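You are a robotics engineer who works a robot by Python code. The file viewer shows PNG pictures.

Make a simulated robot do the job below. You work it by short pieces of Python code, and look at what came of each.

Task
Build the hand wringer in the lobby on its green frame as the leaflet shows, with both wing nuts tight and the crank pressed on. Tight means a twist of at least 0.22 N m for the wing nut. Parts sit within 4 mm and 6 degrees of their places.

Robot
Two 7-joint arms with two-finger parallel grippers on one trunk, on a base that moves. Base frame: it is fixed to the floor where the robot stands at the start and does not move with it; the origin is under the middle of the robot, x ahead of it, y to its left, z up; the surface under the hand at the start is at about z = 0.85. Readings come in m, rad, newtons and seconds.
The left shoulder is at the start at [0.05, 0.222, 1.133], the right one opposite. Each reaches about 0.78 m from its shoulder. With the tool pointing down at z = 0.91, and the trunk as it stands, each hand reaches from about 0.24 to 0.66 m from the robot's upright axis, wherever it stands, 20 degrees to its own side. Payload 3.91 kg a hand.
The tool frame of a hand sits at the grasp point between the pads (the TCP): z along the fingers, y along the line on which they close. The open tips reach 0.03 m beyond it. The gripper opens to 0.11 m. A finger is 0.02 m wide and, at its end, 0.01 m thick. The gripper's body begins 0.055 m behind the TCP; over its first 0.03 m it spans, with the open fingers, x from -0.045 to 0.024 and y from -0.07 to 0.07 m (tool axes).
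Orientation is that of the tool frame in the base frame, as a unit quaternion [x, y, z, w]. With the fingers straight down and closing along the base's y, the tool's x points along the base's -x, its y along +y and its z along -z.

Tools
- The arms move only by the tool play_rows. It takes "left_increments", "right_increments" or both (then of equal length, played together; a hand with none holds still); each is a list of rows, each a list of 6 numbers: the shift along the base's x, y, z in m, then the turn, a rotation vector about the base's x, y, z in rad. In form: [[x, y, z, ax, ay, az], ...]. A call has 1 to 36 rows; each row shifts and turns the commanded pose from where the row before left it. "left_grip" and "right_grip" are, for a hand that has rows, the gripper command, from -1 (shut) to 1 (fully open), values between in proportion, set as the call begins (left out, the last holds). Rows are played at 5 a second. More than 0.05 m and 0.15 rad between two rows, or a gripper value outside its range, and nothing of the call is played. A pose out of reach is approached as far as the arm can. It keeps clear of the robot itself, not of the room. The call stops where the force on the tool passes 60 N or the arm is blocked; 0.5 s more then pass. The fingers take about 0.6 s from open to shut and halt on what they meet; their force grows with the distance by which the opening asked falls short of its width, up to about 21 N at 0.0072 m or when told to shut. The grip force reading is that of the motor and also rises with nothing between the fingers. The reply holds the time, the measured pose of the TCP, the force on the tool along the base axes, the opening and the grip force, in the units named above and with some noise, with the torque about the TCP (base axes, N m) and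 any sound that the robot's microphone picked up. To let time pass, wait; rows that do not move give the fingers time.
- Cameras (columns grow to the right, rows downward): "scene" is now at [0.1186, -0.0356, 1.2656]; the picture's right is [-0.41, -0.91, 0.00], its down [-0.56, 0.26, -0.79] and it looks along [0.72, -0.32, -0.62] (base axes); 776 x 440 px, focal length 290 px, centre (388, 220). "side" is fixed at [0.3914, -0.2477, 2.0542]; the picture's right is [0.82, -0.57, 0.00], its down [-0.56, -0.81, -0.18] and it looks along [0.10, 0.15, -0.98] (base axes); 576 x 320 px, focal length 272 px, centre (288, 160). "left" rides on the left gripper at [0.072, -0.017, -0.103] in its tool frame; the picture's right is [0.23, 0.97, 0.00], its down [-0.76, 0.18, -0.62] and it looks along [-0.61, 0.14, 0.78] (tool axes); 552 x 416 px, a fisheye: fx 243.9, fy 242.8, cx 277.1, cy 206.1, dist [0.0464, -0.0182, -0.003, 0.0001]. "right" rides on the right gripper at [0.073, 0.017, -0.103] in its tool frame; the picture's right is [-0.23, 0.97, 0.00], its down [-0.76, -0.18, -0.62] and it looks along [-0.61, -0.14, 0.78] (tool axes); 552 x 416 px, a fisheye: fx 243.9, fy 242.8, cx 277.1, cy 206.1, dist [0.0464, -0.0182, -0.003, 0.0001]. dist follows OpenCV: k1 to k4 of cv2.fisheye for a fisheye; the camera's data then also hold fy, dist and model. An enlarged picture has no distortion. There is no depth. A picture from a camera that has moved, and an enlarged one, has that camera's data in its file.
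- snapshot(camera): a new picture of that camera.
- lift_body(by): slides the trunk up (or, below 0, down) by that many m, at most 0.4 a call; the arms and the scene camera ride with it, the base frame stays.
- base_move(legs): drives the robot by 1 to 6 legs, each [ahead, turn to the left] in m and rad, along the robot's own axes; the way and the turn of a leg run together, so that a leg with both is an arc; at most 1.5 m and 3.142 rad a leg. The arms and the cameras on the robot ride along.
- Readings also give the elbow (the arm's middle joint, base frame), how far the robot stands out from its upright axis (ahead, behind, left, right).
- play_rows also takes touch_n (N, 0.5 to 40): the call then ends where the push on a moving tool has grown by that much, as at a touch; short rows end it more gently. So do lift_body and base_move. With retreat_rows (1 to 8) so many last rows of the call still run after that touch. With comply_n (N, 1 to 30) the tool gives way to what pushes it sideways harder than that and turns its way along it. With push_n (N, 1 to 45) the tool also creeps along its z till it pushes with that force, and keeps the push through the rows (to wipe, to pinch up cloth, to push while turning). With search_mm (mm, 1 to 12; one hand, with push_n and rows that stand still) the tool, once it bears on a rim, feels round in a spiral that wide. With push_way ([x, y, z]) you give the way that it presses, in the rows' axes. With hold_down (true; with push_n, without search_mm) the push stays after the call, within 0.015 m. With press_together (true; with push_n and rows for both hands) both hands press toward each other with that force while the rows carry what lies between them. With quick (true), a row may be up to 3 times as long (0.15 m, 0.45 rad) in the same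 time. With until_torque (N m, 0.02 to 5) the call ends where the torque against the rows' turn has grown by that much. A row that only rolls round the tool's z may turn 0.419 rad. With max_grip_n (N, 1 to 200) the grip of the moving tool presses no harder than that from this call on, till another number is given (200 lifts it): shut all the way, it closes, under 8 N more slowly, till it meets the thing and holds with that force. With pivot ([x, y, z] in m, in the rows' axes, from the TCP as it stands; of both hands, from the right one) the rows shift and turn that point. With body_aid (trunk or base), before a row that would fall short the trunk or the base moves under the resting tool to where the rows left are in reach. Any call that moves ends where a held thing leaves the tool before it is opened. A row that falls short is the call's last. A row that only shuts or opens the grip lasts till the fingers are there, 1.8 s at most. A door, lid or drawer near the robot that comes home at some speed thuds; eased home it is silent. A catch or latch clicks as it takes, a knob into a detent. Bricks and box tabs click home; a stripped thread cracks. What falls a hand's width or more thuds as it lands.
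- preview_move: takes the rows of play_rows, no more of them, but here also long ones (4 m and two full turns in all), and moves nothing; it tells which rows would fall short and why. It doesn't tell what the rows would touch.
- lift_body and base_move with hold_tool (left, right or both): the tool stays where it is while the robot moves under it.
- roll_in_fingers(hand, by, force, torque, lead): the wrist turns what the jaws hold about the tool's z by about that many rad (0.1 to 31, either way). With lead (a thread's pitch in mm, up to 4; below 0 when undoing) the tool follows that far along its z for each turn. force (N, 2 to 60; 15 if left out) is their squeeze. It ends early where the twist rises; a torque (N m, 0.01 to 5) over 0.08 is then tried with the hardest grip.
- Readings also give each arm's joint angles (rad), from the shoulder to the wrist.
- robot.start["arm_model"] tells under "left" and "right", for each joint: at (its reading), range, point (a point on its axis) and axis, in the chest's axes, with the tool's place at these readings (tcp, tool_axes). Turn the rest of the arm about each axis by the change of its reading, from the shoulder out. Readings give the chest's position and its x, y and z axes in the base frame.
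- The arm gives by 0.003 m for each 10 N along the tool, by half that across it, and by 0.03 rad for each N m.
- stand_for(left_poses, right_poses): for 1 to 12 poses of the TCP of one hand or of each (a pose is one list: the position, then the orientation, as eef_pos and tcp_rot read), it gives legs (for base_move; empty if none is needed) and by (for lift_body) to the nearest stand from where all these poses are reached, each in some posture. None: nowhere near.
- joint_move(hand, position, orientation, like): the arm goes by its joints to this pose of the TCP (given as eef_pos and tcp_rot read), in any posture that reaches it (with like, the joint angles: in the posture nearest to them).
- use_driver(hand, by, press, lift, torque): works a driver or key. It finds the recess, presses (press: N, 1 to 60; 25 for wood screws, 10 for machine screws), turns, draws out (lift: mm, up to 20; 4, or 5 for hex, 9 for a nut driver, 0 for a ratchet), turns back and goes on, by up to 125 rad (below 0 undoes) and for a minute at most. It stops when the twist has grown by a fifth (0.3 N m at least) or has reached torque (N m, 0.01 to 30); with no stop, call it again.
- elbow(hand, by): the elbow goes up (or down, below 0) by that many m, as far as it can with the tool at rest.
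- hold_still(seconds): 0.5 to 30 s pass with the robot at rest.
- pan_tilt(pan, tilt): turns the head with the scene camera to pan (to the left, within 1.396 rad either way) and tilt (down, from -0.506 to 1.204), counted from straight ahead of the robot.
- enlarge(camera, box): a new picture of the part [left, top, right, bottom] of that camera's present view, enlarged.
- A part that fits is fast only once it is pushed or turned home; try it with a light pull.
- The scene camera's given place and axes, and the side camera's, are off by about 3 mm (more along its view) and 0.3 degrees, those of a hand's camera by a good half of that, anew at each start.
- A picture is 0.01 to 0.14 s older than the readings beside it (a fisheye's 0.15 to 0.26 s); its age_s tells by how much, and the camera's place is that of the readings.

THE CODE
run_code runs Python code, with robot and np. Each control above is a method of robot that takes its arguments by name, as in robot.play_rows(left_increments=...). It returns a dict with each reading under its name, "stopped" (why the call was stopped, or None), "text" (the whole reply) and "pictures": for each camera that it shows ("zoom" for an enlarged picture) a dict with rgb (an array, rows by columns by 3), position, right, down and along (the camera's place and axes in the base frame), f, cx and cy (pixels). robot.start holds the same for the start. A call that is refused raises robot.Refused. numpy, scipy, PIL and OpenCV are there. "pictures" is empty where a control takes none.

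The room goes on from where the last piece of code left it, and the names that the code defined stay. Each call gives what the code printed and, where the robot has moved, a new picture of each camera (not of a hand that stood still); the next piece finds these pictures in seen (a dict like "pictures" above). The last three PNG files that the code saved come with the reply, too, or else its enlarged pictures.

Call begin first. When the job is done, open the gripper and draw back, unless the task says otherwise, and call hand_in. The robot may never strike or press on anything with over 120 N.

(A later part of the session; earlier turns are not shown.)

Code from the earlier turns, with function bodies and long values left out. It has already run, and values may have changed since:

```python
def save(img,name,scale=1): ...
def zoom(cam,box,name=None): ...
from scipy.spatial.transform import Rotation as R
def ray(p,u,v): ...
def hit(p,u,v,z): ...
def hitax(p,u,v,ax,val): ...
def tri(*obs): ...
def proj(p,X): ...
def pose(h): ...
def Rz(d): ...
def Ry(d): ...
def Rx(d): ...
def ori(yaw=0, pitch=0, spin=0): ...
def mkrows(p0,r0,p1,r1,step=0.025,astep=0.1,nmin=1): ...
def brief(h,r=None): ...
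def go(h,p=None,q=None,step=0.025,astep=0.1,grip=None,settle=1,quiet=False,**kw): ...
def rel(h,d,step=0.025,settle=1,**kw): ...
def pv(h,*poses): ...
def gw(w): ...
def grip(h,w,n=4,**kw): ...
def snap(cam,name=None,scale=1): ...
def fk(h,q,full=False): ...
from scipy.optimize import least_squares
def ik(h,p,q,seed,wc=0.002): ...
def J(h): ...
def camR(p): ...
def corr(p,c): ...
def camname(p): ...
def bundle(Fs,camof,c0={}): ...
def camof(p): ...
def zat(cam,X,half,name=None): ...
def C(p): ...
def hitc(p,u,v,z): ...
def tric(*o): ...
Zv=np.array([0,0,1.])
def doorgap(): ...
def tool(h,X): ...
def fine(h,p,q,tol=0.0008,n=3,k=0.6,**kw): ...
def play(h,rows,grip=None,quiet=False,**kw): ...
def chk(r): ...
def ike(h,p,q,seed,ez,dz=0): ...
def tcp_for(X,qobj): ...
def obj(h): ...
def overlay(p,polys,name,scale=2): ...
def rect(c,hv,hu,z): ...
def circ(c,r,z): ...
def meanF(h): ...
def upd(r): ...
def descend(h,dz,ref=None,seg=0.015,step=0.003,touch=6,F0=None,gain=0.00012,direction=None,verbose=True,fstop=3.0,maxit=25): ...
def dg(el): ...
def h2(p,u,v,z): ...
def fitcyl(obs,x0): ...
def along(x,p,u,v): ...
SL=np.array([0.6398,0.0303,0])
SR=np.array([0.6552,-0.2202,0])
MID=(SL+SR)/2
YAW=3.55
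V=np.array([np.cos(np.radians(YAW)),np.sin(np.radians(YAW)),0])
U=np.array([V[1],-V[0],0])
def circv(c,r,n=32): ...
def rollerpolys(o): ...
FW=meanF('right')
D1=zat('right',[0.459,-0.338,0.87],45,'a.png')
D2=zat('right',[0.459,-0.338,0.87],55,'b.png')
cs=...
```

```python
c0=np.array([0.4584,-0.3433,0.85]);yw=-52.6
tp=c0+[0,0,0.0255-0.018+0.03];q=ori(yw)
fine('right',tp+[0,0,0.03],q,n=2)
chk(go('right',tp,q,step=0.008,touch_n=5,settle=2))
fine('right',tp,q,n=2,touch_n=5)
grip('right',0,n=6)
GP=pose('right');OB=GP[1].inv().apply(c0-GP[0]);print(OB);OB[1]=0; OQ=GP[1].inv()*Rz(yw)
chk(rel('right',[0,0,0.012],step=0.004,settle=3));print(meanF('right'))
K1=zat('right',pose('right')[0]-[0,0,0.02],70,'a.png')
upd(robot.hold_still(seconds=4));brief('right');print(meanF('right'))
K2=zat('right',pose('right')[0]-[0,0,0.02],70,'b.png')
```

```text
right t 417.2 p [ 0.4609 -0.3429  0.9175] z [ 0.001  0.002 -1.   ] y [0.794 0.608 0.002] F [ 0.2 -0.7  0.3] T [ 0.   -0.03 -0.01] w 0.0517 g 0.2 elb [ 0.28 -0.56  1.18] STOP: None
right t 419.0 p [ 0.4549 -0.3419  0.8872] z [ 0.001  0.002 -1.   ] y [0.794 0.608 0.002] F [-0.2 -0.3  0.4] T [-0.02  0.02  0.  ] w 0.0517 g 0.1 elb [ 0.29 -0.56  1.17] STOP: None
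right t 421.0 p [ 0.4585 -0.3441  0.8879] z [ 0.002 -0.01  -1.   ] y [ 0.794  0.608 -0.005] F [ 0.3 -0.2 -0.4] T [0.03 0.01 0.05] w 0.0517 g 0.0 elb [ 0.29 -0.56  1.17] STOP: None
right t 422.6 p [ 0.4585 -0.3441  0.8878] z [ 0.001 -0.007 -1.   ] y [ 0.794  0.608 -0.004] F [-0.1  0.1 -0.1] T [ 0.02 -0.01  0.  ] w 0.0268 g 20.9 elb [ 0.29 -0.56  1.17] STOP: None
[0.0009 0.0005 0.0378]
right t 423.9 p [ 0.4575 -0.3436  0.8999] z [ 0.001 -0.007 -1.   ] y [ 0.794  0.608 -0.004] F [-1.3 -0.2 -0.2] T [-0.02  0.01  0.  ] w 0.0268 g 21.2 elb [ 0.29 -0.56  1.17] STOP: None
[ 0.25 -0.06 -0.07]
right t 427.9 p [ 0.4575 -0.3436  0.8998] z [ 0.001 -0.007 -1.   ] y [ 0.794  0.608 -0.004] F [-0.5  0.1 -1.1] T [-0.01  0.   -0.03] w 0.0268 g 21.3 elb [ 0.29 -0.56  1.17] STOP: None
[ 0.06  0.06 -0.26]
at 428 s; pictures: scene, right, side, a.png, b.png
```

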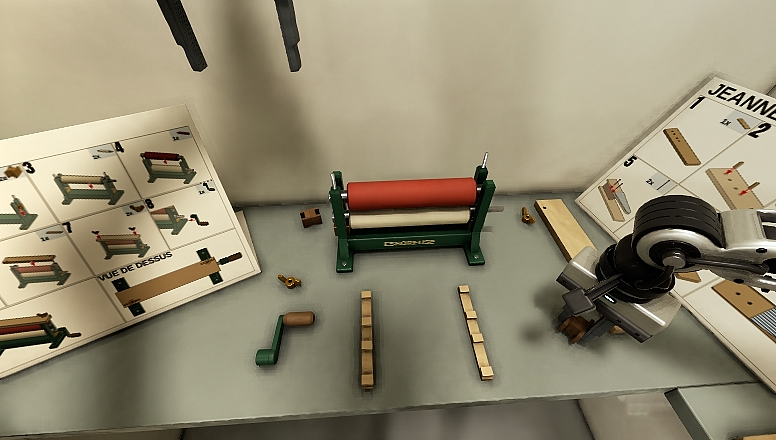

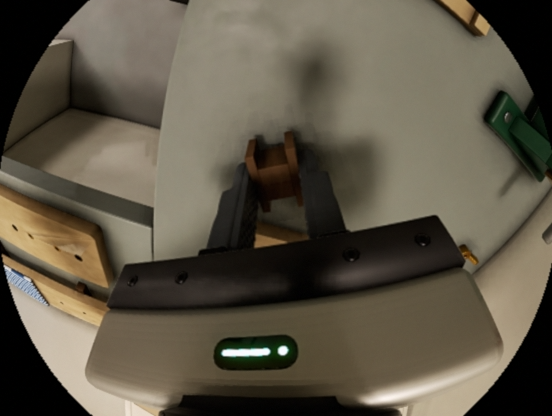

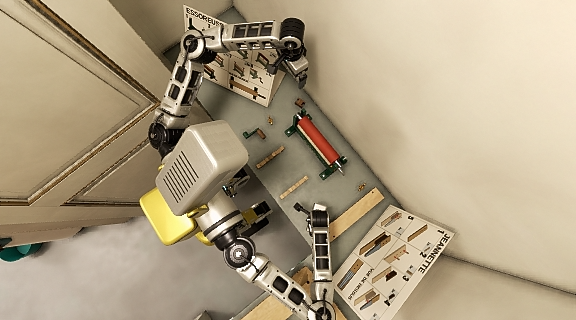

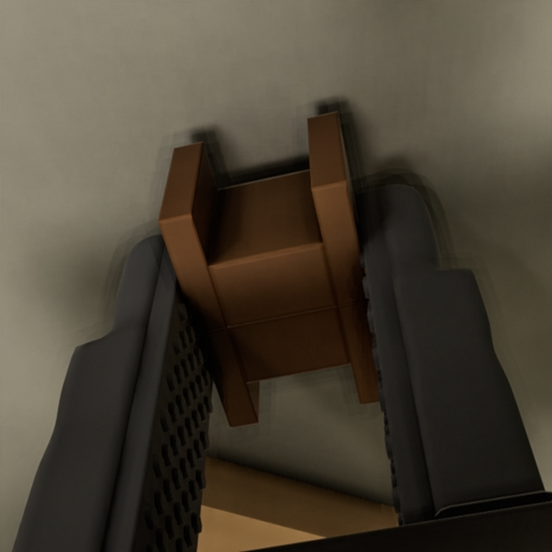

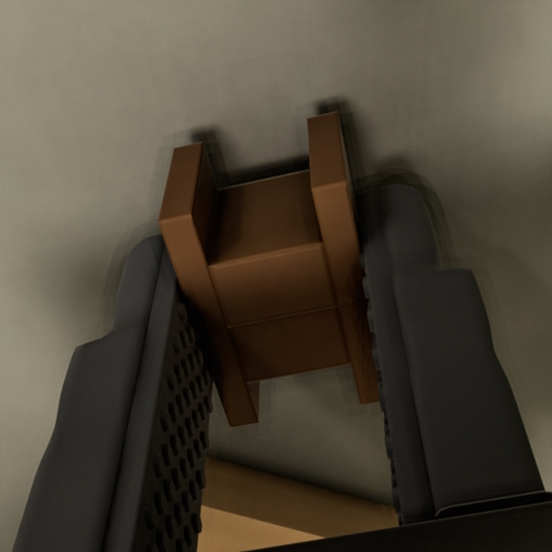

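```python
for X,y_ in [([0.50,-0.33,0.91],-45),([0.60,-0.31,0.96],-10),([0.62,-0.30,1.058],YAW),(SR+[0,0,1.058],YAW)]:
    chk(go('right',*tcp_for(X,Rz(y_)),step=0.014,astep=0.07,settle=0,quiet=True))
fine('right',*tcp_for(SR+[0,0,1.051],Rz(YAW)),n=2)
chk(go('right',*tcp_for(SR+[0,0,1.02],Rz(YAW)),step=0.005,touch_n=3,settle=3))
fine('right',*tcp_for(SR+[0,0,1.019],Rz(YAW)),n=2,touch_n=3);print(obj('right'))
K1=zat('right',SR+[0,0,1.03],55)
o=obj('right')[0]
overlay(K1,[(rect(SR-0.02*V,.008,.008,1.009),'red'),(rect(SR-0.02*V,.0055,.0055,1.0135),'red'),(circ(SR+0.02*V,.003,1.043),'red'),(rect(o,.0197,.0135,o[2]+.0255),'cyan'),(rect(o,.0197,.0135,o[2]),'blue')],'a.png')
K2=zat('scene',SR+[0,0,1.03],40,'b.png')
```

```text
right t 436.3 p [ 0.6558 -0.2203  1.0888] z [ 0.008 -0.004 -1.   ] y [-0.068  0.998 -0.004] F [ 0.3 -0.1  0.2] T [ 0.   -0.01 -0.04] w 0.0268 g 21.2 elb [ 0.45 -0.42  1.24] STOP: None
right t 438.4 p [ 0.6572 -0.2217  1.0576] z [ 0.01  -0.002 -1.   ] y [-0.06   0.998 -0.002] F [ 0.3 -0.7 -0.7] T [ 0.   -0.02 -0.01] w 0.0268 g 21.4 elb [ 0.45 -0.42  1.23] STOP: None
right t 440.4 p [ 0.6565 -0.2205  1.0568] z [ 0.    -0.002 -1.   ] y [-0.06   0.998 -0.002] F [0.1 1.3 0.1] T [ 0.    0.   -0.03] w 0.0268 g 21.0 elb [ 0.45 -0.42  1.23] STOP: None
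(array([ 0.6556, -0.2206,  1.019 ]), array([0.092 , 0.361 , 3.4033]))
at 440 s; pictures: scene, right, side, a.png, b.png
```

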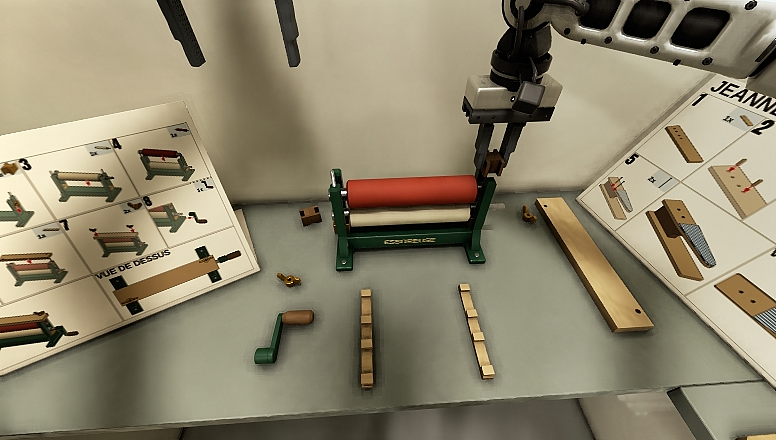

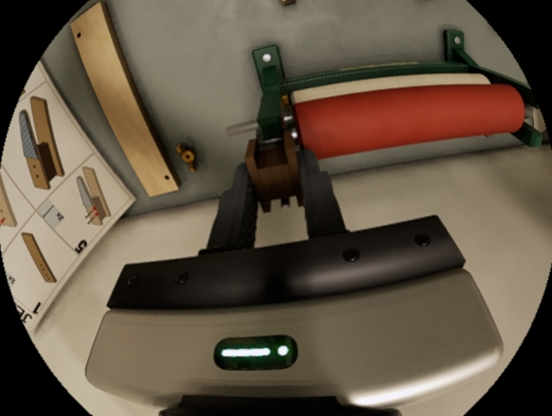

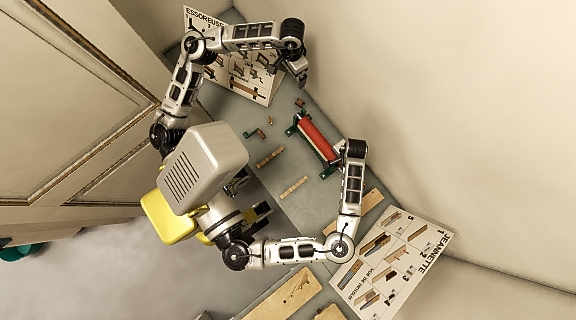

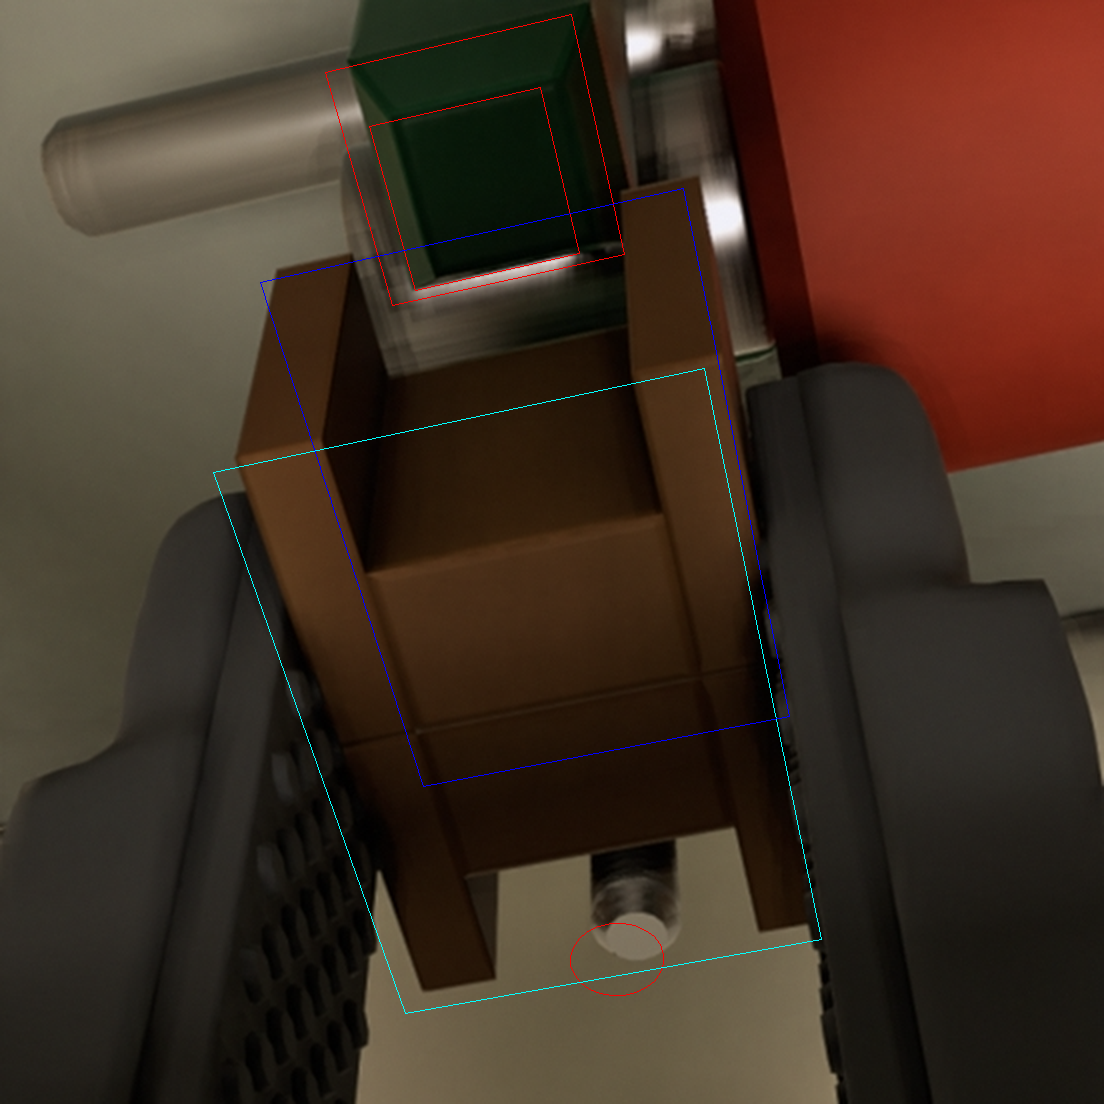

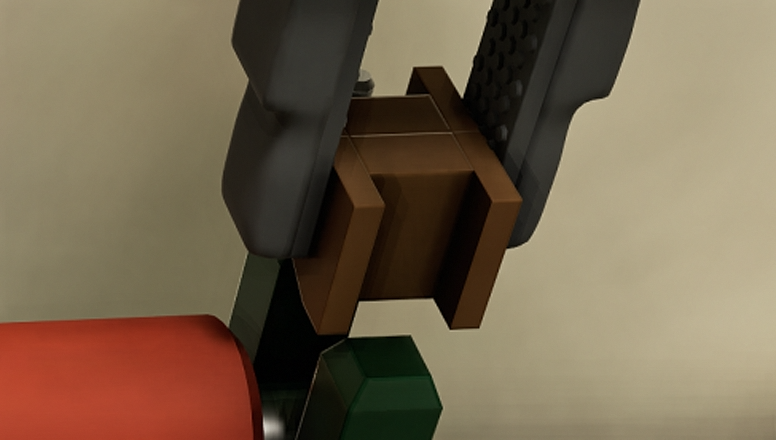

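```python
descend('right',0.021,seg=0.007,touch=4);print(obj('right'));brief('right')
K2=zat('scene',SR+[0,0,1.02],40,'a.png')
```

```text
p [ 0.6552 -0.2202  1.0515] dF [-0.1 -0.  -0.3] w 0.0268  []
  p [ 0.6552 -0.2204  1.0432] dF [-0.2  2.5  0.6] w 0.0268  []
  p [ 0.6562 -0.2204  1.0367] dF [-0.2  2.6  0.6] w 0.0268  []
(array([ 0.6552, -0.2205,  0.9989]), array([0.2098, 0.4722, 3.404 ]))
right t 445.3 p [ 0.6562 -0.2204  1.0367] z [-0.002 -0.    -1.   ] y [-0.06   0.998  0.   ] F [-0.9  2.6 -0.1] T [0.08 0.   0.05] w 0.0268 g 20.9 elb [ 0.45 -0.43  1.23] STOP: None
at 445 s; pictures: scene, right, side, a.png
```

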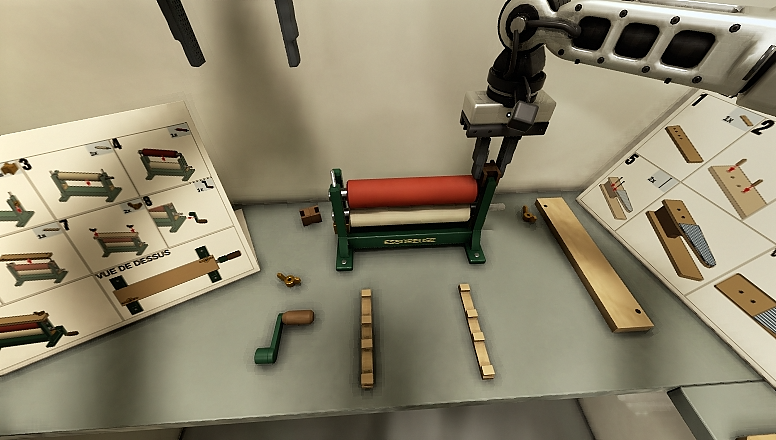

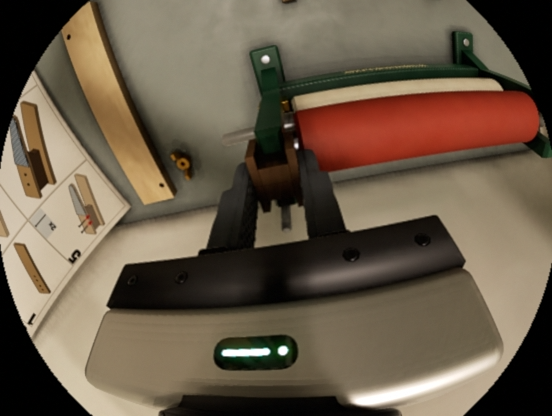

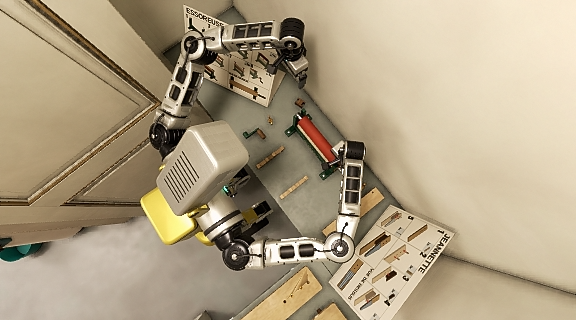

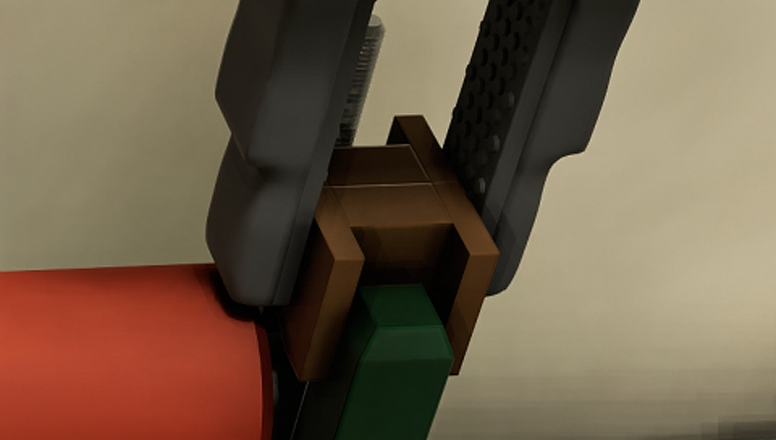

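```python
grip('right',0.036,n=4)
chk(rel('right',[0,0,0.055],step=0.015,settle=2))
K2=zat('scene',SR+[0,0,1.0],40,'a.png')
K1=zat('right',SR+[0,0,1.0],50,'b.png')
chk(go('right',[0.60,-0.33,1.12],ori(-10),settle=0))
```

```text
right t 446.5 p [ 0.6571 -0.22    1.0354] z [ 0.    -0.008 -1.   ] y [-0.06   0.998 -0.008] F [0.7 0.6 0.4] T [ 0.    0.   -0.01] w 0.036 g 0.1 elb [ 0.45 -0.42  1.22] STOP: None
right t 447.8 p [ 0.6555 -0.22    1.091 ] z [ 0.    -0.008 -1.   ] y [-0.06   0.998 -0.008] F [ 0.1 -0.6  0.1] T [ 0.02 -0.01 -0.04] w 0.036 g 0.0 elb [ 0.45 -0.42  1.25] STOP: None
right t 449.5 p [ 0.6043 -0.3286  1.1216] z [ 0.003  0.006 -1.   ] y [0.171 0.985 0.006] F [ 0.1  0.1 -0.5] T [ 0.01  0.03 -0.03] w 0.036 g 0.1 elb [ 0.38 -0.5   1.25] STOP: None
at 449 s; pictures: scene, right, side, a.png, b.png
```

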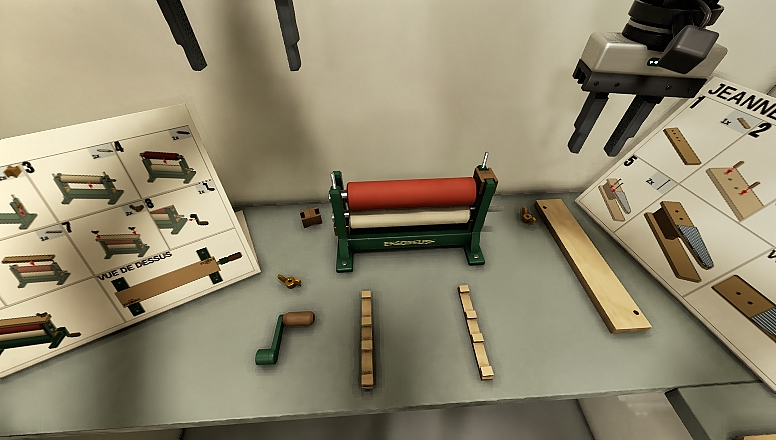

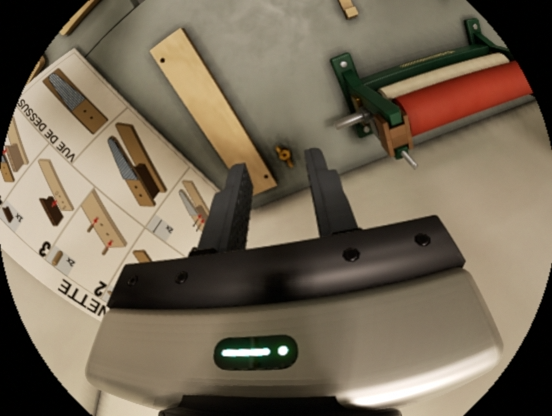

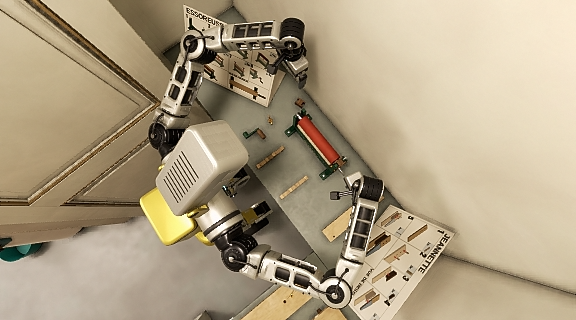

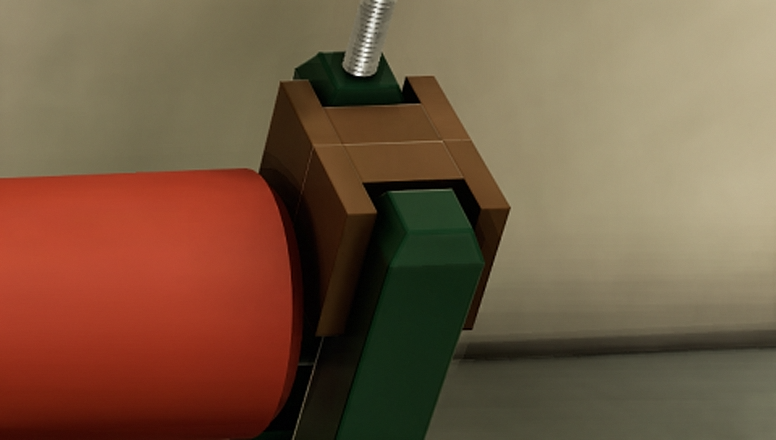

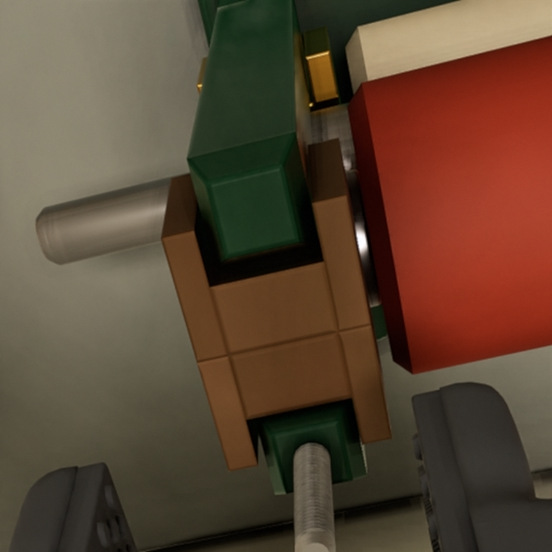

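```python
s_=snap('right');p_,q_=pose('right')
for u,v in [(108,308),(466,267),(125,264),(438,215),(86,372),(503,352)]:
    o,d=ray(C(s_),u,v);o=tool('right',o);d=q_.inv().apply(d);print(o+d*(0.024-o[0])/d[0])
chk(go('left',[0.66,0.11,1.12],ori(109),settle=0,astep=0.12,grip=gw(0.048)));print(doorgap())
chk(go('left',[0.66,0.115,1.03],ori(109),settle=4));print(doorgap())
D1=zat('left',[0.7035,0.111,0.87],45,'a.png')
```

```text
[ 0.024  -0.0518 -0.0751]
[ 0.024   0.0509 -0.0758]
[ 0.024  -0.0534 -0.0562]
[ 0.024   0.0522 -0.0564]
[ 0.024  -0.0514 -0.0978]
[ 0.024   0.0502 -0.0991]
left t 453.1 p [0.6593 0.1091 1.1201] z [ 0.002 -0.001 -1.   ] y [-0.944 -0.329 -0.001] F [-0.1 -0.7 -0.4] T [ 0.02  0.03 -0.01] w 0.0476 g 0.1 elb [0.44 0.3  1.3 ] STOP: None
0.142
left t 454.8 p [0.6608 0.1173 1.0297] z [ 0.003  0.    -1.   ] y [-0.946 -0.325 -0.003] F [ 0.   0.9 -0.6] T [ 0.02 -0.02 -0.01] w 0.0476 g 0.0 elb [0.45 0.31 1.26] STOP: None
0.14
at 455 s; pictures: scene, left, side, a.png
```

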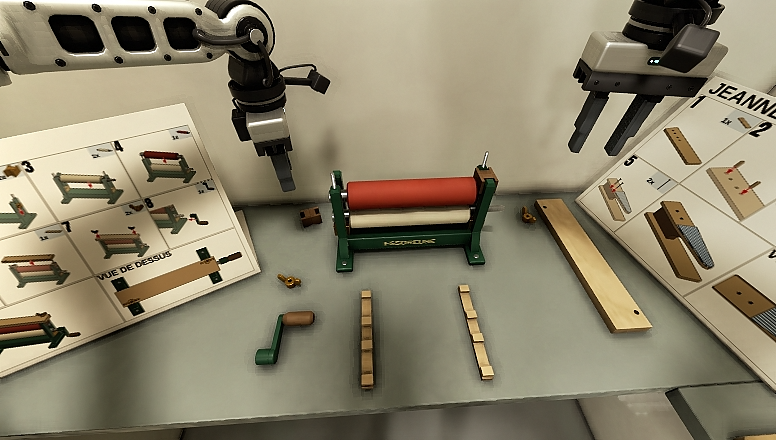

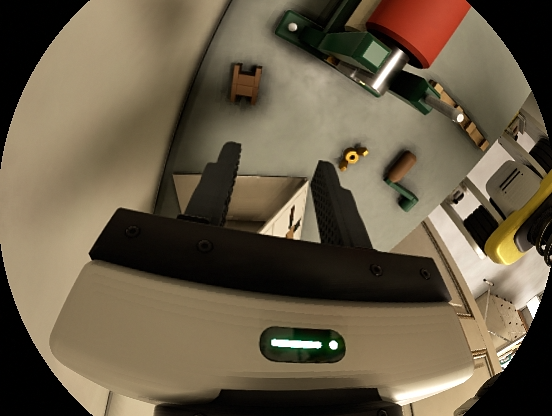

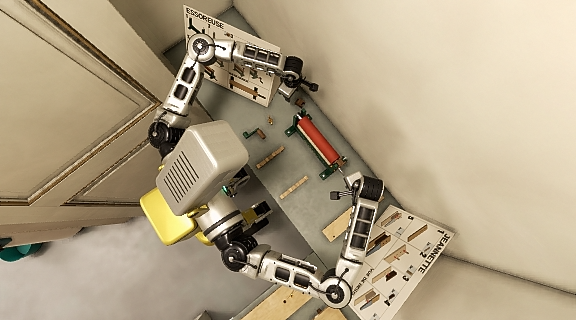

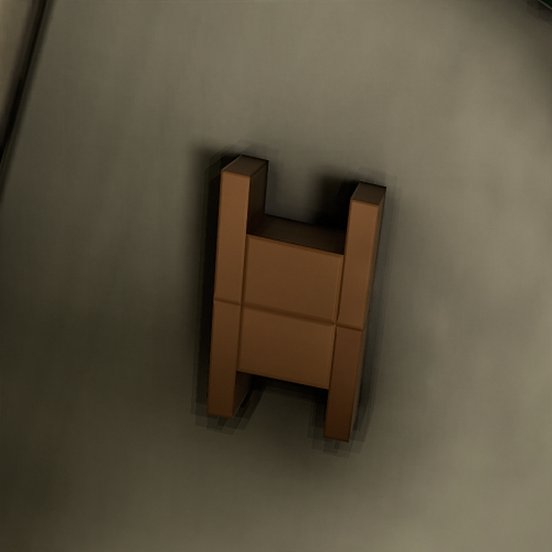

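```python
cs=np.array([hitc(D1,u,v,.8755) for u,v in [(221,170),(381,206),(349,440),(208,414)]]);a=cs[3]-cs[0]+cs[2]-cs[1];yw=np.degrees(np.arctan2(a[1],a[0]))
c0=cs.mean(0);c0[2]=0.85;print(cs,c0,yw,'edge',hitc(D1,45,0,.85),hitc(D1,36,0,.85))
ax=np.array([np.cos(np.radians(yw)),np.sin(np.radians(yw)),0]);nn=np.array([ax[1],-ax[0],0])
lean=R.from_rotvec(-ax*np.radians(9));print(lean.apply(Zv))
qD=lean*ori(yw);bb=-qD.as_matrix()[:,2];print(bb)
tip=c0+[0,0,0.0075]+0.001*nn
tp=tip+0.03*bb
pv('left',(tp+0.1*bb,qD),(tp,qD))
chk(go('left',tp+0.11*bb,qD,settle=0,step=0.015,grip=gw(0.044)))
chk(go('left',tp+0.03*bb,qD,step=0.006,settle=3,touch_n=3));print(doorgap())
D2=zat('left',c0+[0,0,0.02],60,'a.png')
K2=zat('side',c0+[0,0,0.1],40,'b.png')
```

```text
[[0.7241 0.0981 0.8755]
 [0.6984 0.0881 0.8755]
 [0.6846 0.1247 0.8755]
 [0.7095 0.1349 0.8755]] [0.7042 0.1114 0.85  ] 111.15320070624269 edge [0.7633 0.0959 0.85  ] [0.7646 0.0968 0.85  ]
[-0.1459 -0.0565  0.9877]
[-0.1459 -0.0565  0.9877]
every row is in reach
left t 455.9 p [0.6849 0.1059 0.9963] z [ 0.145  0.055 -0.988] y [-0.923 -0.353 -0.155] F [-0.4 -0.7  0.4] T [ 0.   -0.01  0.  ] w 0.0438 g 0.0 elb [0.46 0.29 1.25] STOP: None
left t 459.8 p [0.695  0.1076 0.9184] z [ 0.144  0.056 -0.988] y [-0.92  -0.36  -0.155] F [-0.1 -0.1 -0.5] T [0.03 0.02 0.  ] w 0.0438 g 0.0 elb [0.47 0.28 1.21] STOP: None
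0.164
at 460 s; pictures: scene, left, side, a.png, b.png
```

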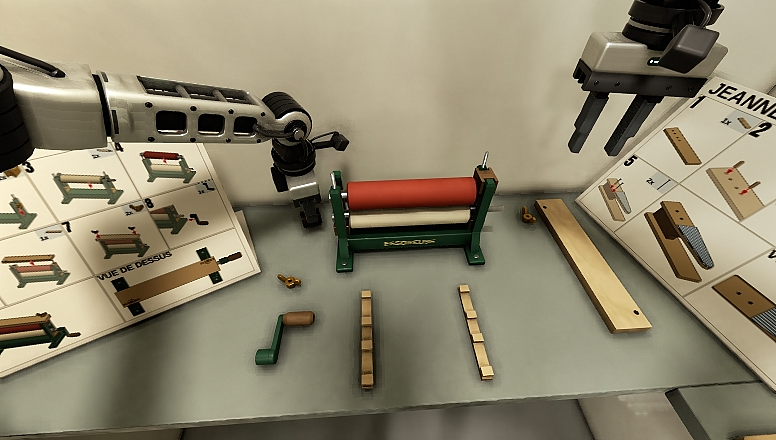

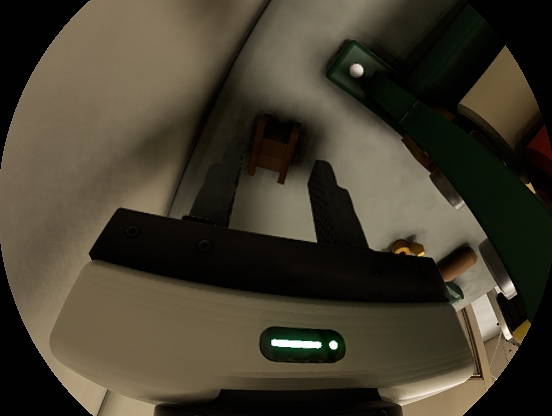

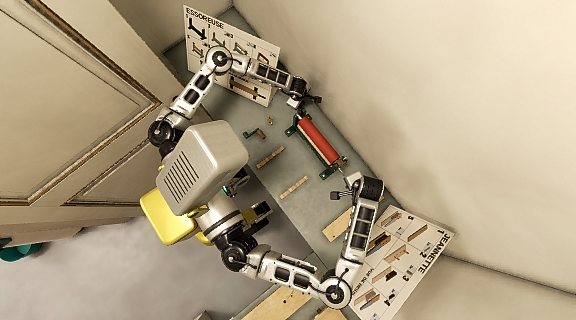

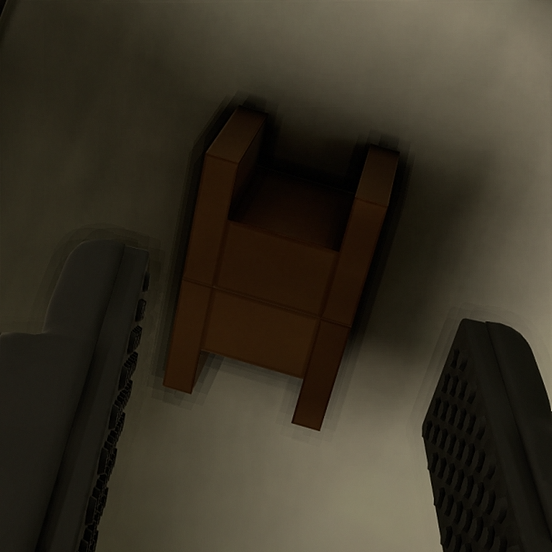

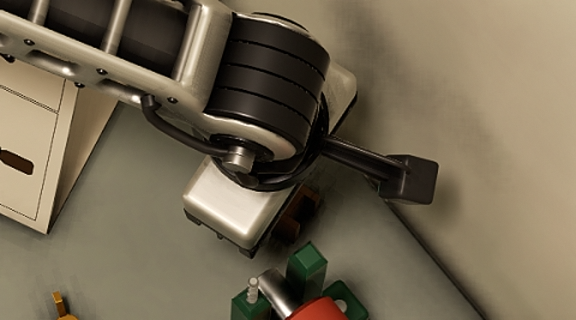

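```python
cs=np.array([hitc(D2,u,v,.8755) for u,v in [(205,153),(388,206),(320,431),(163,386)]]);a=cs[3]-cs[0]+cs[2]-cs[1];print(cs.mean(0),np.degrees(np.arctan2(a[1],a[0])))
c0[:2]=(c0[:2]+cs.mean(0)[:2])/2
tp=c0+[0,0,0.0075]+0.001*nn+0.03*bb
chk(go('left',tp,qD,step=0.005,settle=2,touch_n=3))
fine('left',tp,qD,n=2,touch_n=3)
grip('left',0,n=6)
chk(rel('left',0.015*bb,step=0.004,settle=3))
def bright(p,name,g=0.6): save(255*(p['rgb']/255.)**g,name)
K1=zat('left',pose('left')[0]-0.02*bb,70);bright(K1,'a.png')
upd(robot.hold_still(seconds=3));brief('left')
K2=zat('left',pose('left')[0]-0.02*bb,70);bright(K2,'b.png')
```

```text
[0.7051 0.112  0.8755] 111.34379201364833
left t 461.8 p [0.7025 0.1084 0.8857] z [ 0.144  0.056 -0.988] y [-0.92  -0.36  -0.155] F [-0.2  0.1  0.8] T [0.   0.   0.01] w 0.0438 g 0.1 elb [0.48 0.27 1.19] STOP: None
left t 463.8 p [0.702  0.1116 0.8876] z [ 0.145  0.055 -0.988] y [-0.923 -0.351 -0.155] F [ 0.  -0.6  0.2] T [0.01 0.02 0.03] w 0.0438 g 0.1 elb [0.48 0.28 1.2 ] STOP: None
left t 465.4 p [0.7011 0.1097 0.8871] z [ 0.144  0.059 -0.988] y [-0.921 -0.358 -0.155] F [ 0.5 -0.4  2.3] T [0.05 0.05 0.01] w 0.0268 g 20.9 elb [0.48 0.27 1.19] STOP: None
left t 466.9 p [0.6999 0.1099 0.9027] z [ 0.146  0.057 -0.988] y [-0.921 -0.358 -0.156] F [ 0.3 -0.1  0. ] T [ 0.    0.   -0.01] w 0.0268 g 21.1 elb [0.48 0.28 1.2 ] STOP: None
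left t 469.9 p [0.6999 0.1098 0.9026] z [ 0.146  0.057 -0.988] y [-0.921 -0.358 -0.156] F [ 0.4 -0.4  0.9] T [ 0.   -0.02  0.02] w 0.0268 g 20.8 elb [0.48 0.28 1.2 ] STOP: None
at 470 s; pictures: scene, left, side, a.png, b.png
```

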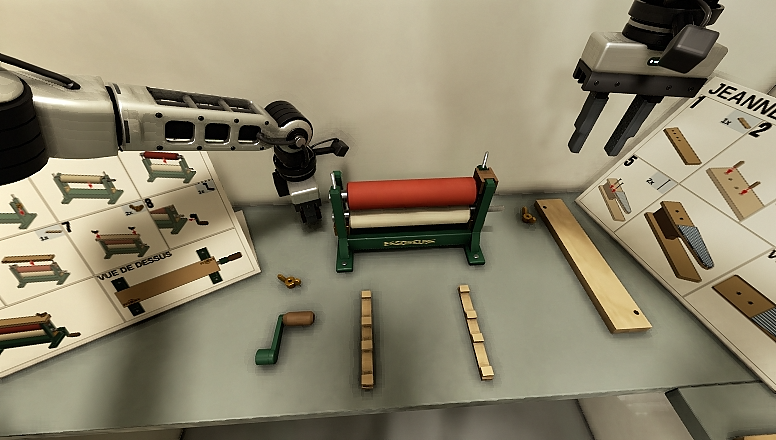

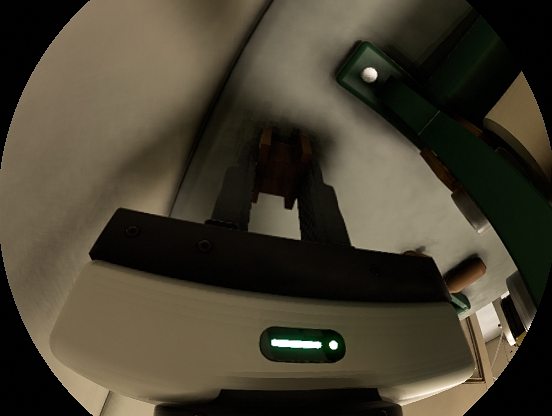

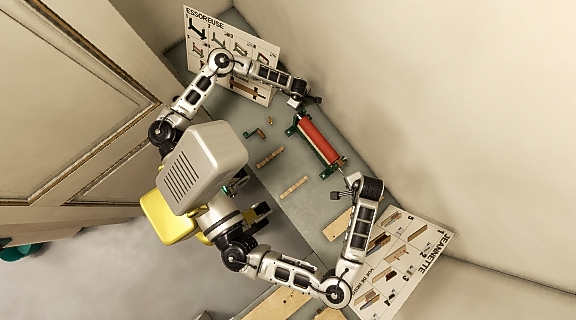

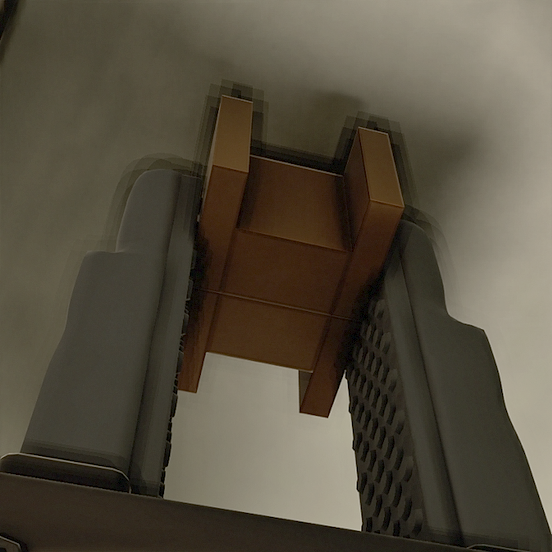

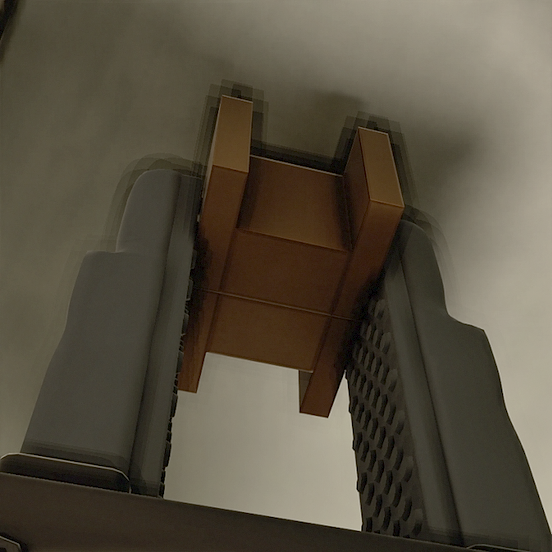

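```python
TC={}
for h in('left','right'):
    ps=[];rs=[]
    for i in range(6):
        upd(robot.hold_still(seconds=0.5));s_=snap(h);p_,q_=pose(h)
        ps.append(q_.inv().apply(np.array(s_['position'])-p_));rs.append((q_.inv()*R.from_matrix(camR(s_))).as_quat())
    print(h,np.array(ps),R.from_quat(rs).mean().as_matrix())
    TC[h]=(np.mean(ps,0),R.from_quat(rs).mean().as_matrix())
def toolcam(p):
    q=dict(p);h=p['hand'];q['position']=TC[h][0];q['right'],q['down'],q['along']=TC[h][1].T;return C(q)
def pnp(p,pts,uv,x0,free=range(6)):
    pc=toolcam(p);x0=np.array(x0,float);free=list(free)
    def f(y):
        x=x0.copy();x[free]=y
        return (proj(pc,R.from_rotvec(x[3:]).apply(pts)+x[:3])-uv).ravel()
    s=least_squares(f,x0[free],x_scale=0.01);x=x0.copy();x[free]=s.x;print('pnp',x[:3],np.degrees(x[3:]),'res',s.fun.round(1));return x
# block model in tool-like axes: origin bottom centre, z down
L_,W_,H_=0.0196,0.0134,0.0255
pts=np.array([(L_,-W_,-H_),(L_,W_,-H_),(-L_,W_,-H_),(L_,-W_,0),(L_,W_,0),(L_,-0.009,-H_),(L_,0.009,-H_),(-L_,0.009,-H_),(-L_,-0.009,-H_)])
uv=np.array([(213,165),(405,208),(328,417),(221,95),(387,133),(248,172),(370,200),(300,412),(196,393)])
x=pnp(K2,pts,uv,[0,0,0.037,0,0,0]);x=pnp(K2,pts,uv,[0,0,0.037,0,0,0],free=[0,1,2,4])
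```

```text
left [[ 0.0721 -0.0174 -0.1027]
 [ 0.0721 -0.0174 -0.1027]
 [ 0.0721 -0.0174 -0.1027]
 [ 0.0721 -0.0174 -0.1027]
 [ 0.0721 -0.0174 -0.1027]
 [ 0.0721 -0.0174 -0.1027]] [[ 0.2269 -0.7614 -0.6073]
 [ 0.9739  0.1776  0.1411]
 [ 0.0004 -0.6235  0.7818]]
right [[ 0.073   0.0146 -0.1032]
 [ 0.073   0.0146 -0.1032]
 [ 0.073   0.0146 -0.1032]
 [ 0.073   0.0146 -0.1032]
 [ 0.073   0.0146 -0.1032]
 [ 0.073   0.0146 -0.1032]] [[-0.2286 -0.7613 -0.6068]
 [ 0.9735 -0.1789 -0.1422]
 [-0.0003 -0.6232  0.782 ]]
pnp [ 0.0014 -0.0009  0.0383] [0.0147 0.7676 0.2005] res [ 0.8  0.3 -1.6 -0.8 -0.3 -0.1  1.2 -0.  -1.1  0.1 -2.3  0.3  3.1  0.5  1.9  0.2 -1.7 -0.6]
pnp [ 0.0014 -0.0009  0.0383] [0.     0.8069 0.    ] res [ 0.4  0.6 -1.7 -1.1  0.3 -0.2  0.9  0.2 -1.2 -0.2 -2.6  0.5  2.9  0.3  2.5  0.1 -1.2 -0.3]
at 476 s; pictures: scene, side
```

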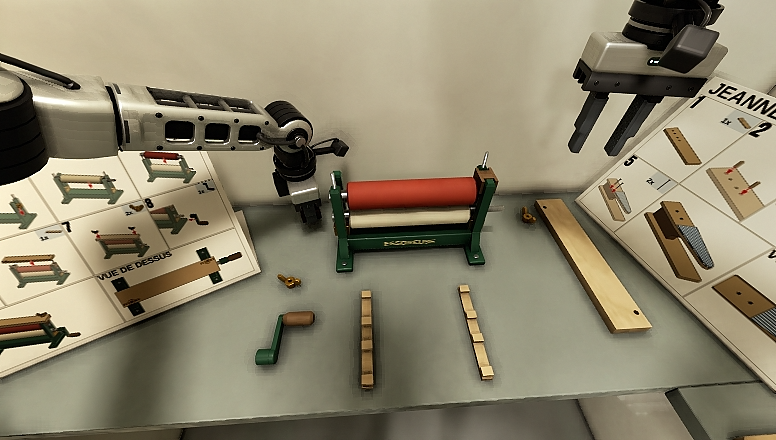

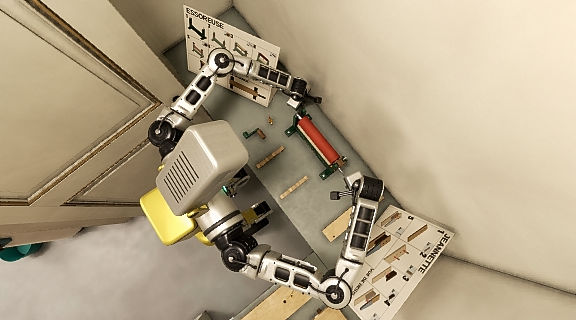

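```python
TC['right']=(np.array([0.073,0.0168,-0.1032]),TC['right'][1]);TC['left']=(np.array([0.0722,-0.0169,-0.103]),TC['left'][1])
OB=np.array([0.0014,-0.0009,0.0383]);OQ=ori(0).inv()
chk(rel('left',0.19*bb,step=0.015,settle=0))
chk(go('left',*tcp_for([0.645,0.07,1.06],Rz(60)),step=0.014,astep=0.08,settle=0));print(doorgap())
chk(go('left',*tcp_for(SL+[0,0,1.058],Rz(YAW)),step=0.014,astep=0.08,settle=1))
fine('left',*tcp_for(SL+[0,0,1.051],Rz(YAW)),n=2)
chk(go('left',*tcp_for(SL+[0,0,1.02],Rz(YAW)),step=0.005,touch_n=3,settle=3))
fine('left',*tcp_for(SL+[0,0,1.019],Rz(YAW)),n=2,touch_n=3);print(obj('left'))
K1=zat('left',SL+[0,0,1.03],60)
o=obj('left')[0]
overlay(K1,[(rect(SL-0.02*V,.008,.008,1.009),'red'),(rect(SL-0.02*V,.0055,.0055,1.0135),'red'),(circ(SL-0.02*V,.003,1.043),'red'),(rect(o,.0196,.0134,o[2]+.0255),'cyan'),(rect(o,.0196,.0134,o[2]),'blue')],'a.png')
K2=zat('scene',SL+[0,0,1.03],40,'b.png')
```

```text
left t 479.1 p [0.6713 0.0987 1.0903] z [ 0.146  0.057 -0.988] y [-0.921 -0.358 -0.156] F [ 0.1  0.2 -0.5] T [0.   0.02 0.01] w 0.0267 g 21.7 elb [0.45 0.3  1.3 ] STOP: None
left t 481.8 p [0.644  0.0711 1.0975] z [ 0.006 -0.003 -1.   ] y [-0.866  0.5   -0.007] F [-0.1  0.  -0.7] T [0.01 0.   0.01] w 0.0267 g 21.4 elb [0.46 0.29 1.28] STOP: None
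0.155
left t 484.9 p [0.6428 0.0304 1.097 ] z [-0.     0.006 -1.   ] y [-0.056  0.998  0.006] F [ 0.2 -0.7 -0.3] T [0.01 0.01 0.03] w 0.0267 g 21.1 elb [0.47 0.26 1.27] STOP: None
left t 486.7 p [0.642  0.0318 1.0893] z [ 0.002 -0.004 -1.   ] y [-0.064  0.998 -0.004] F [-0.4  0.   0. ] T [-0.01  0.01 -0.02] w 0.0267 g 21.5 elb [0.47 0.26 1.27] STOP: None
left t 488.9 p [0.6387 0.0317 1.0585] z [ 0.002  0.004 -1.   ] y [-0.064  0.998  0.004] F [-0.6  0.9  0.8] T [-0.02 -0.01  0.04] w 0.0267 g 20.6 elb [0.47 0.27 1.26] STOP: None
left t 489.9 p [0.6407 0.0317 1.0569] z [ 0.002  0.004 -1.   ] y [-0.064  0.998  0.004] F [0.5 0.9 0.4] T [ 0.   -0.02  0.  ] w 0.0267 g 20.8 elb [0.47 0.27 1.25] STOP: None
(array([0.6394, 0.0309, 1.0186]), array([ 0.2255, -0.1219,  3.6691]))
at 490 s; pictures: scene, left, side, a.png, b.png
```

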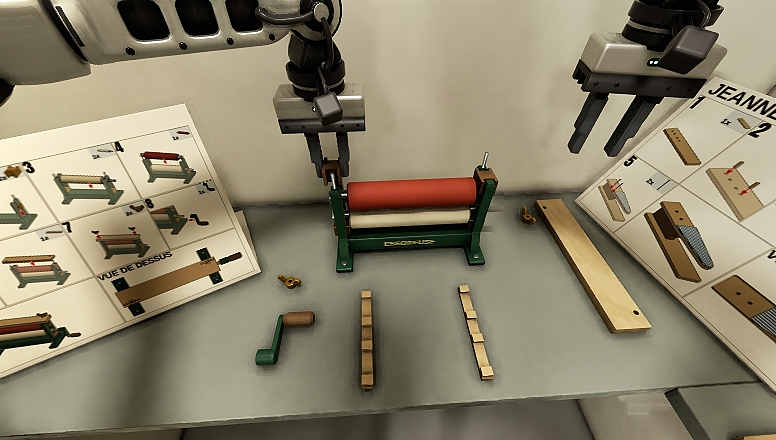

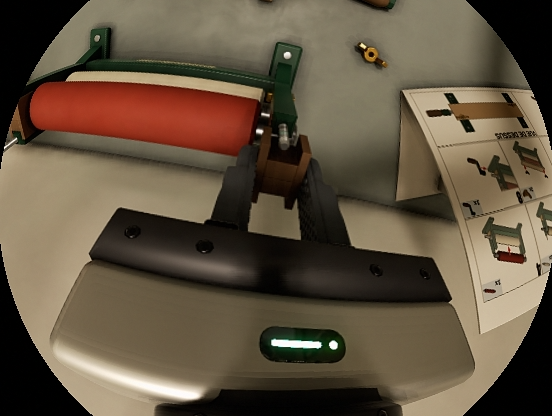

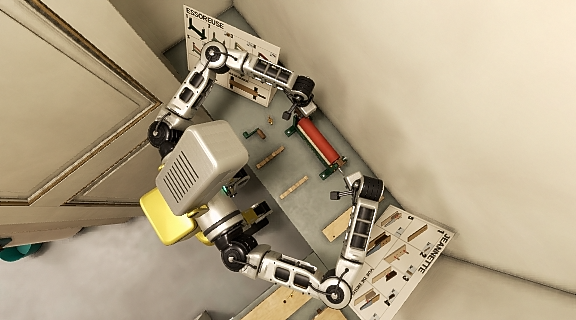

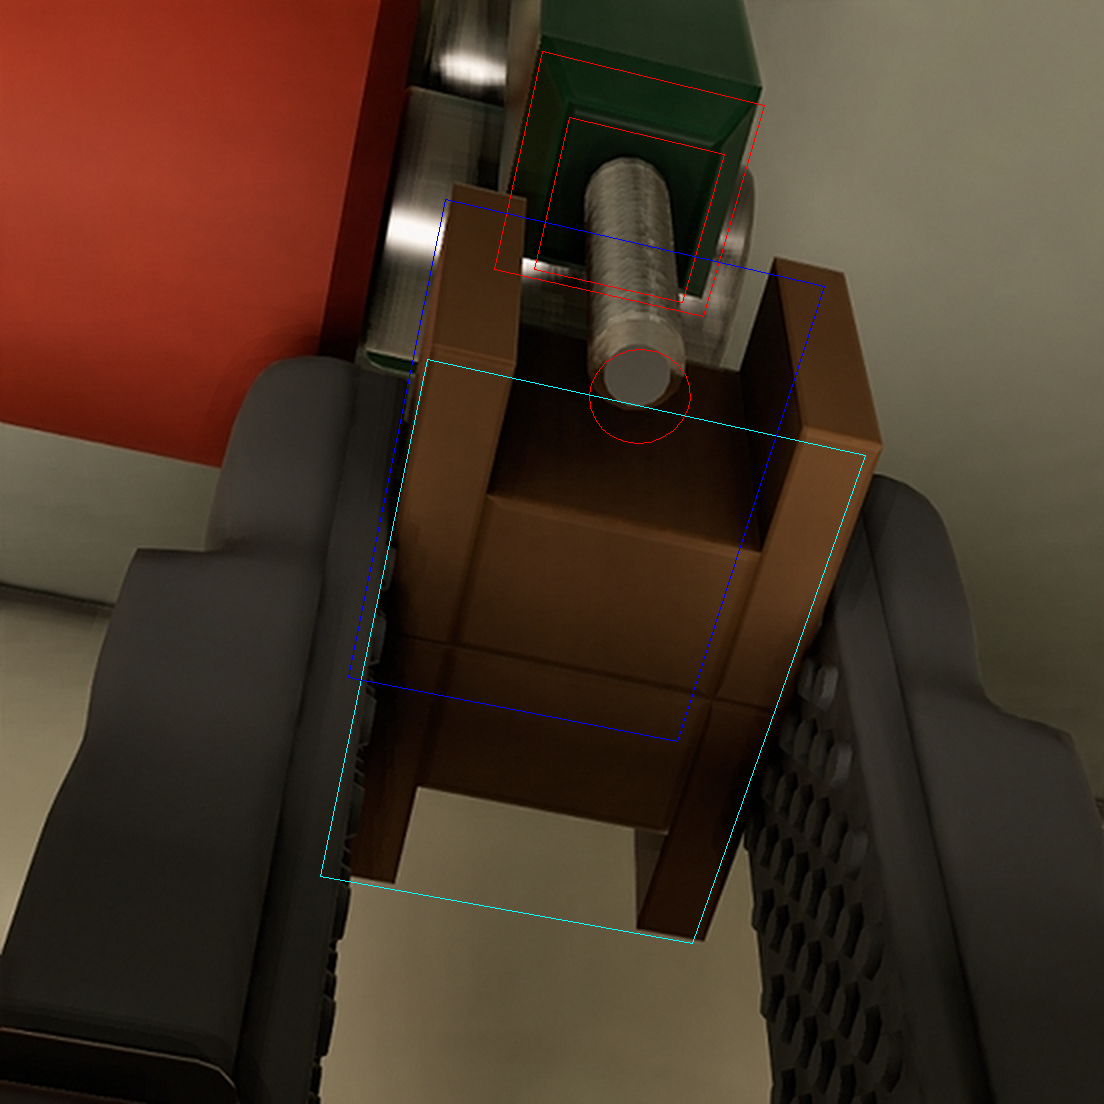

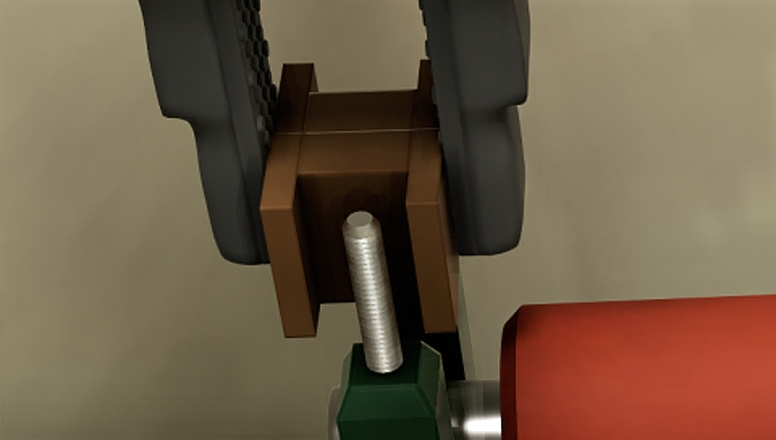

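```python
ref=pose('left')[0]+0.001*U
rel('left',0.001*U,settle=2)
descend('left',0.0205,seg=0.007,touch=4,ref=ref);print(obj('left'));brief('left')
if obj('left')[0][2]<1.001:
    grip('left',0.036,n=4)
    chk(rel('left',[0,0,0.055],step=0.015,settle=2))
K2=zat('scene',SL+[0,0,1.0],40,'a.png')
K1=zat('left',SL+[0,0,1.0],50,'b.png')
```

```text
left t 490.7 p [0.6407 0.0303 1.0562] z [ 0.002  0.004 -1.   ] y [-0.064  0.998  0.004] F [ 0.1 -1.3 -0.7] T [-0.01  0.05 -0.05] w 0.0267 g 21.3 elb [0.47 0.27 1.25] STOP: None
  p [0.6404 0.0304 1.0531] dF [-0.2  0.2  0.2] w 0.0267  []
  p [0.6415 0.0308 1.0454] dF [-0.2  0.3 -0.2] w 0.0267  []
  p [0.6411 0.0291 1.0361] dF [ 0.   0.5 -0.1] w 0.0267  []
(array([0.6398, 0.0283, 0.9978]), array([ 0.2255, -0.1219,  3.6691]))
left t 495.6 p [0.6411 0.0291 1.0361] z [ 0.002  0.004 -1.   ] y [-0.064  0.998  0.004] F [ 0.3 -0.2 -0.3] T [-0.02  0.04  0.03] w 0.0267 g 21.5 elb [0.47 0.26 1.25] STOP: None
left t 496.8 p [0.6414 0.0291 1.0361] z [-0.006  0.004 -1.   ] y [-0.066  0.998  0.004] F [-0.2  0.5  0.6] T [0.05 0.   0.  ] w 0.0355 g 0.1 elb [0.48 0.26 1.24] STOP: None
left t 498.1 p [0.6404 0.0312 1.0926] z [-0.006  0.004 -1.   ] y [-0.066  0.998  0.004] F [-0.4 -0.3  0.6] T [-0.04  0.04  0.01] w 0.0355 g 0.1 elb [0.47 0.26 1.27] STOP: None
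at 498 s; pictures: scene, left, side, a.png, b.png
```

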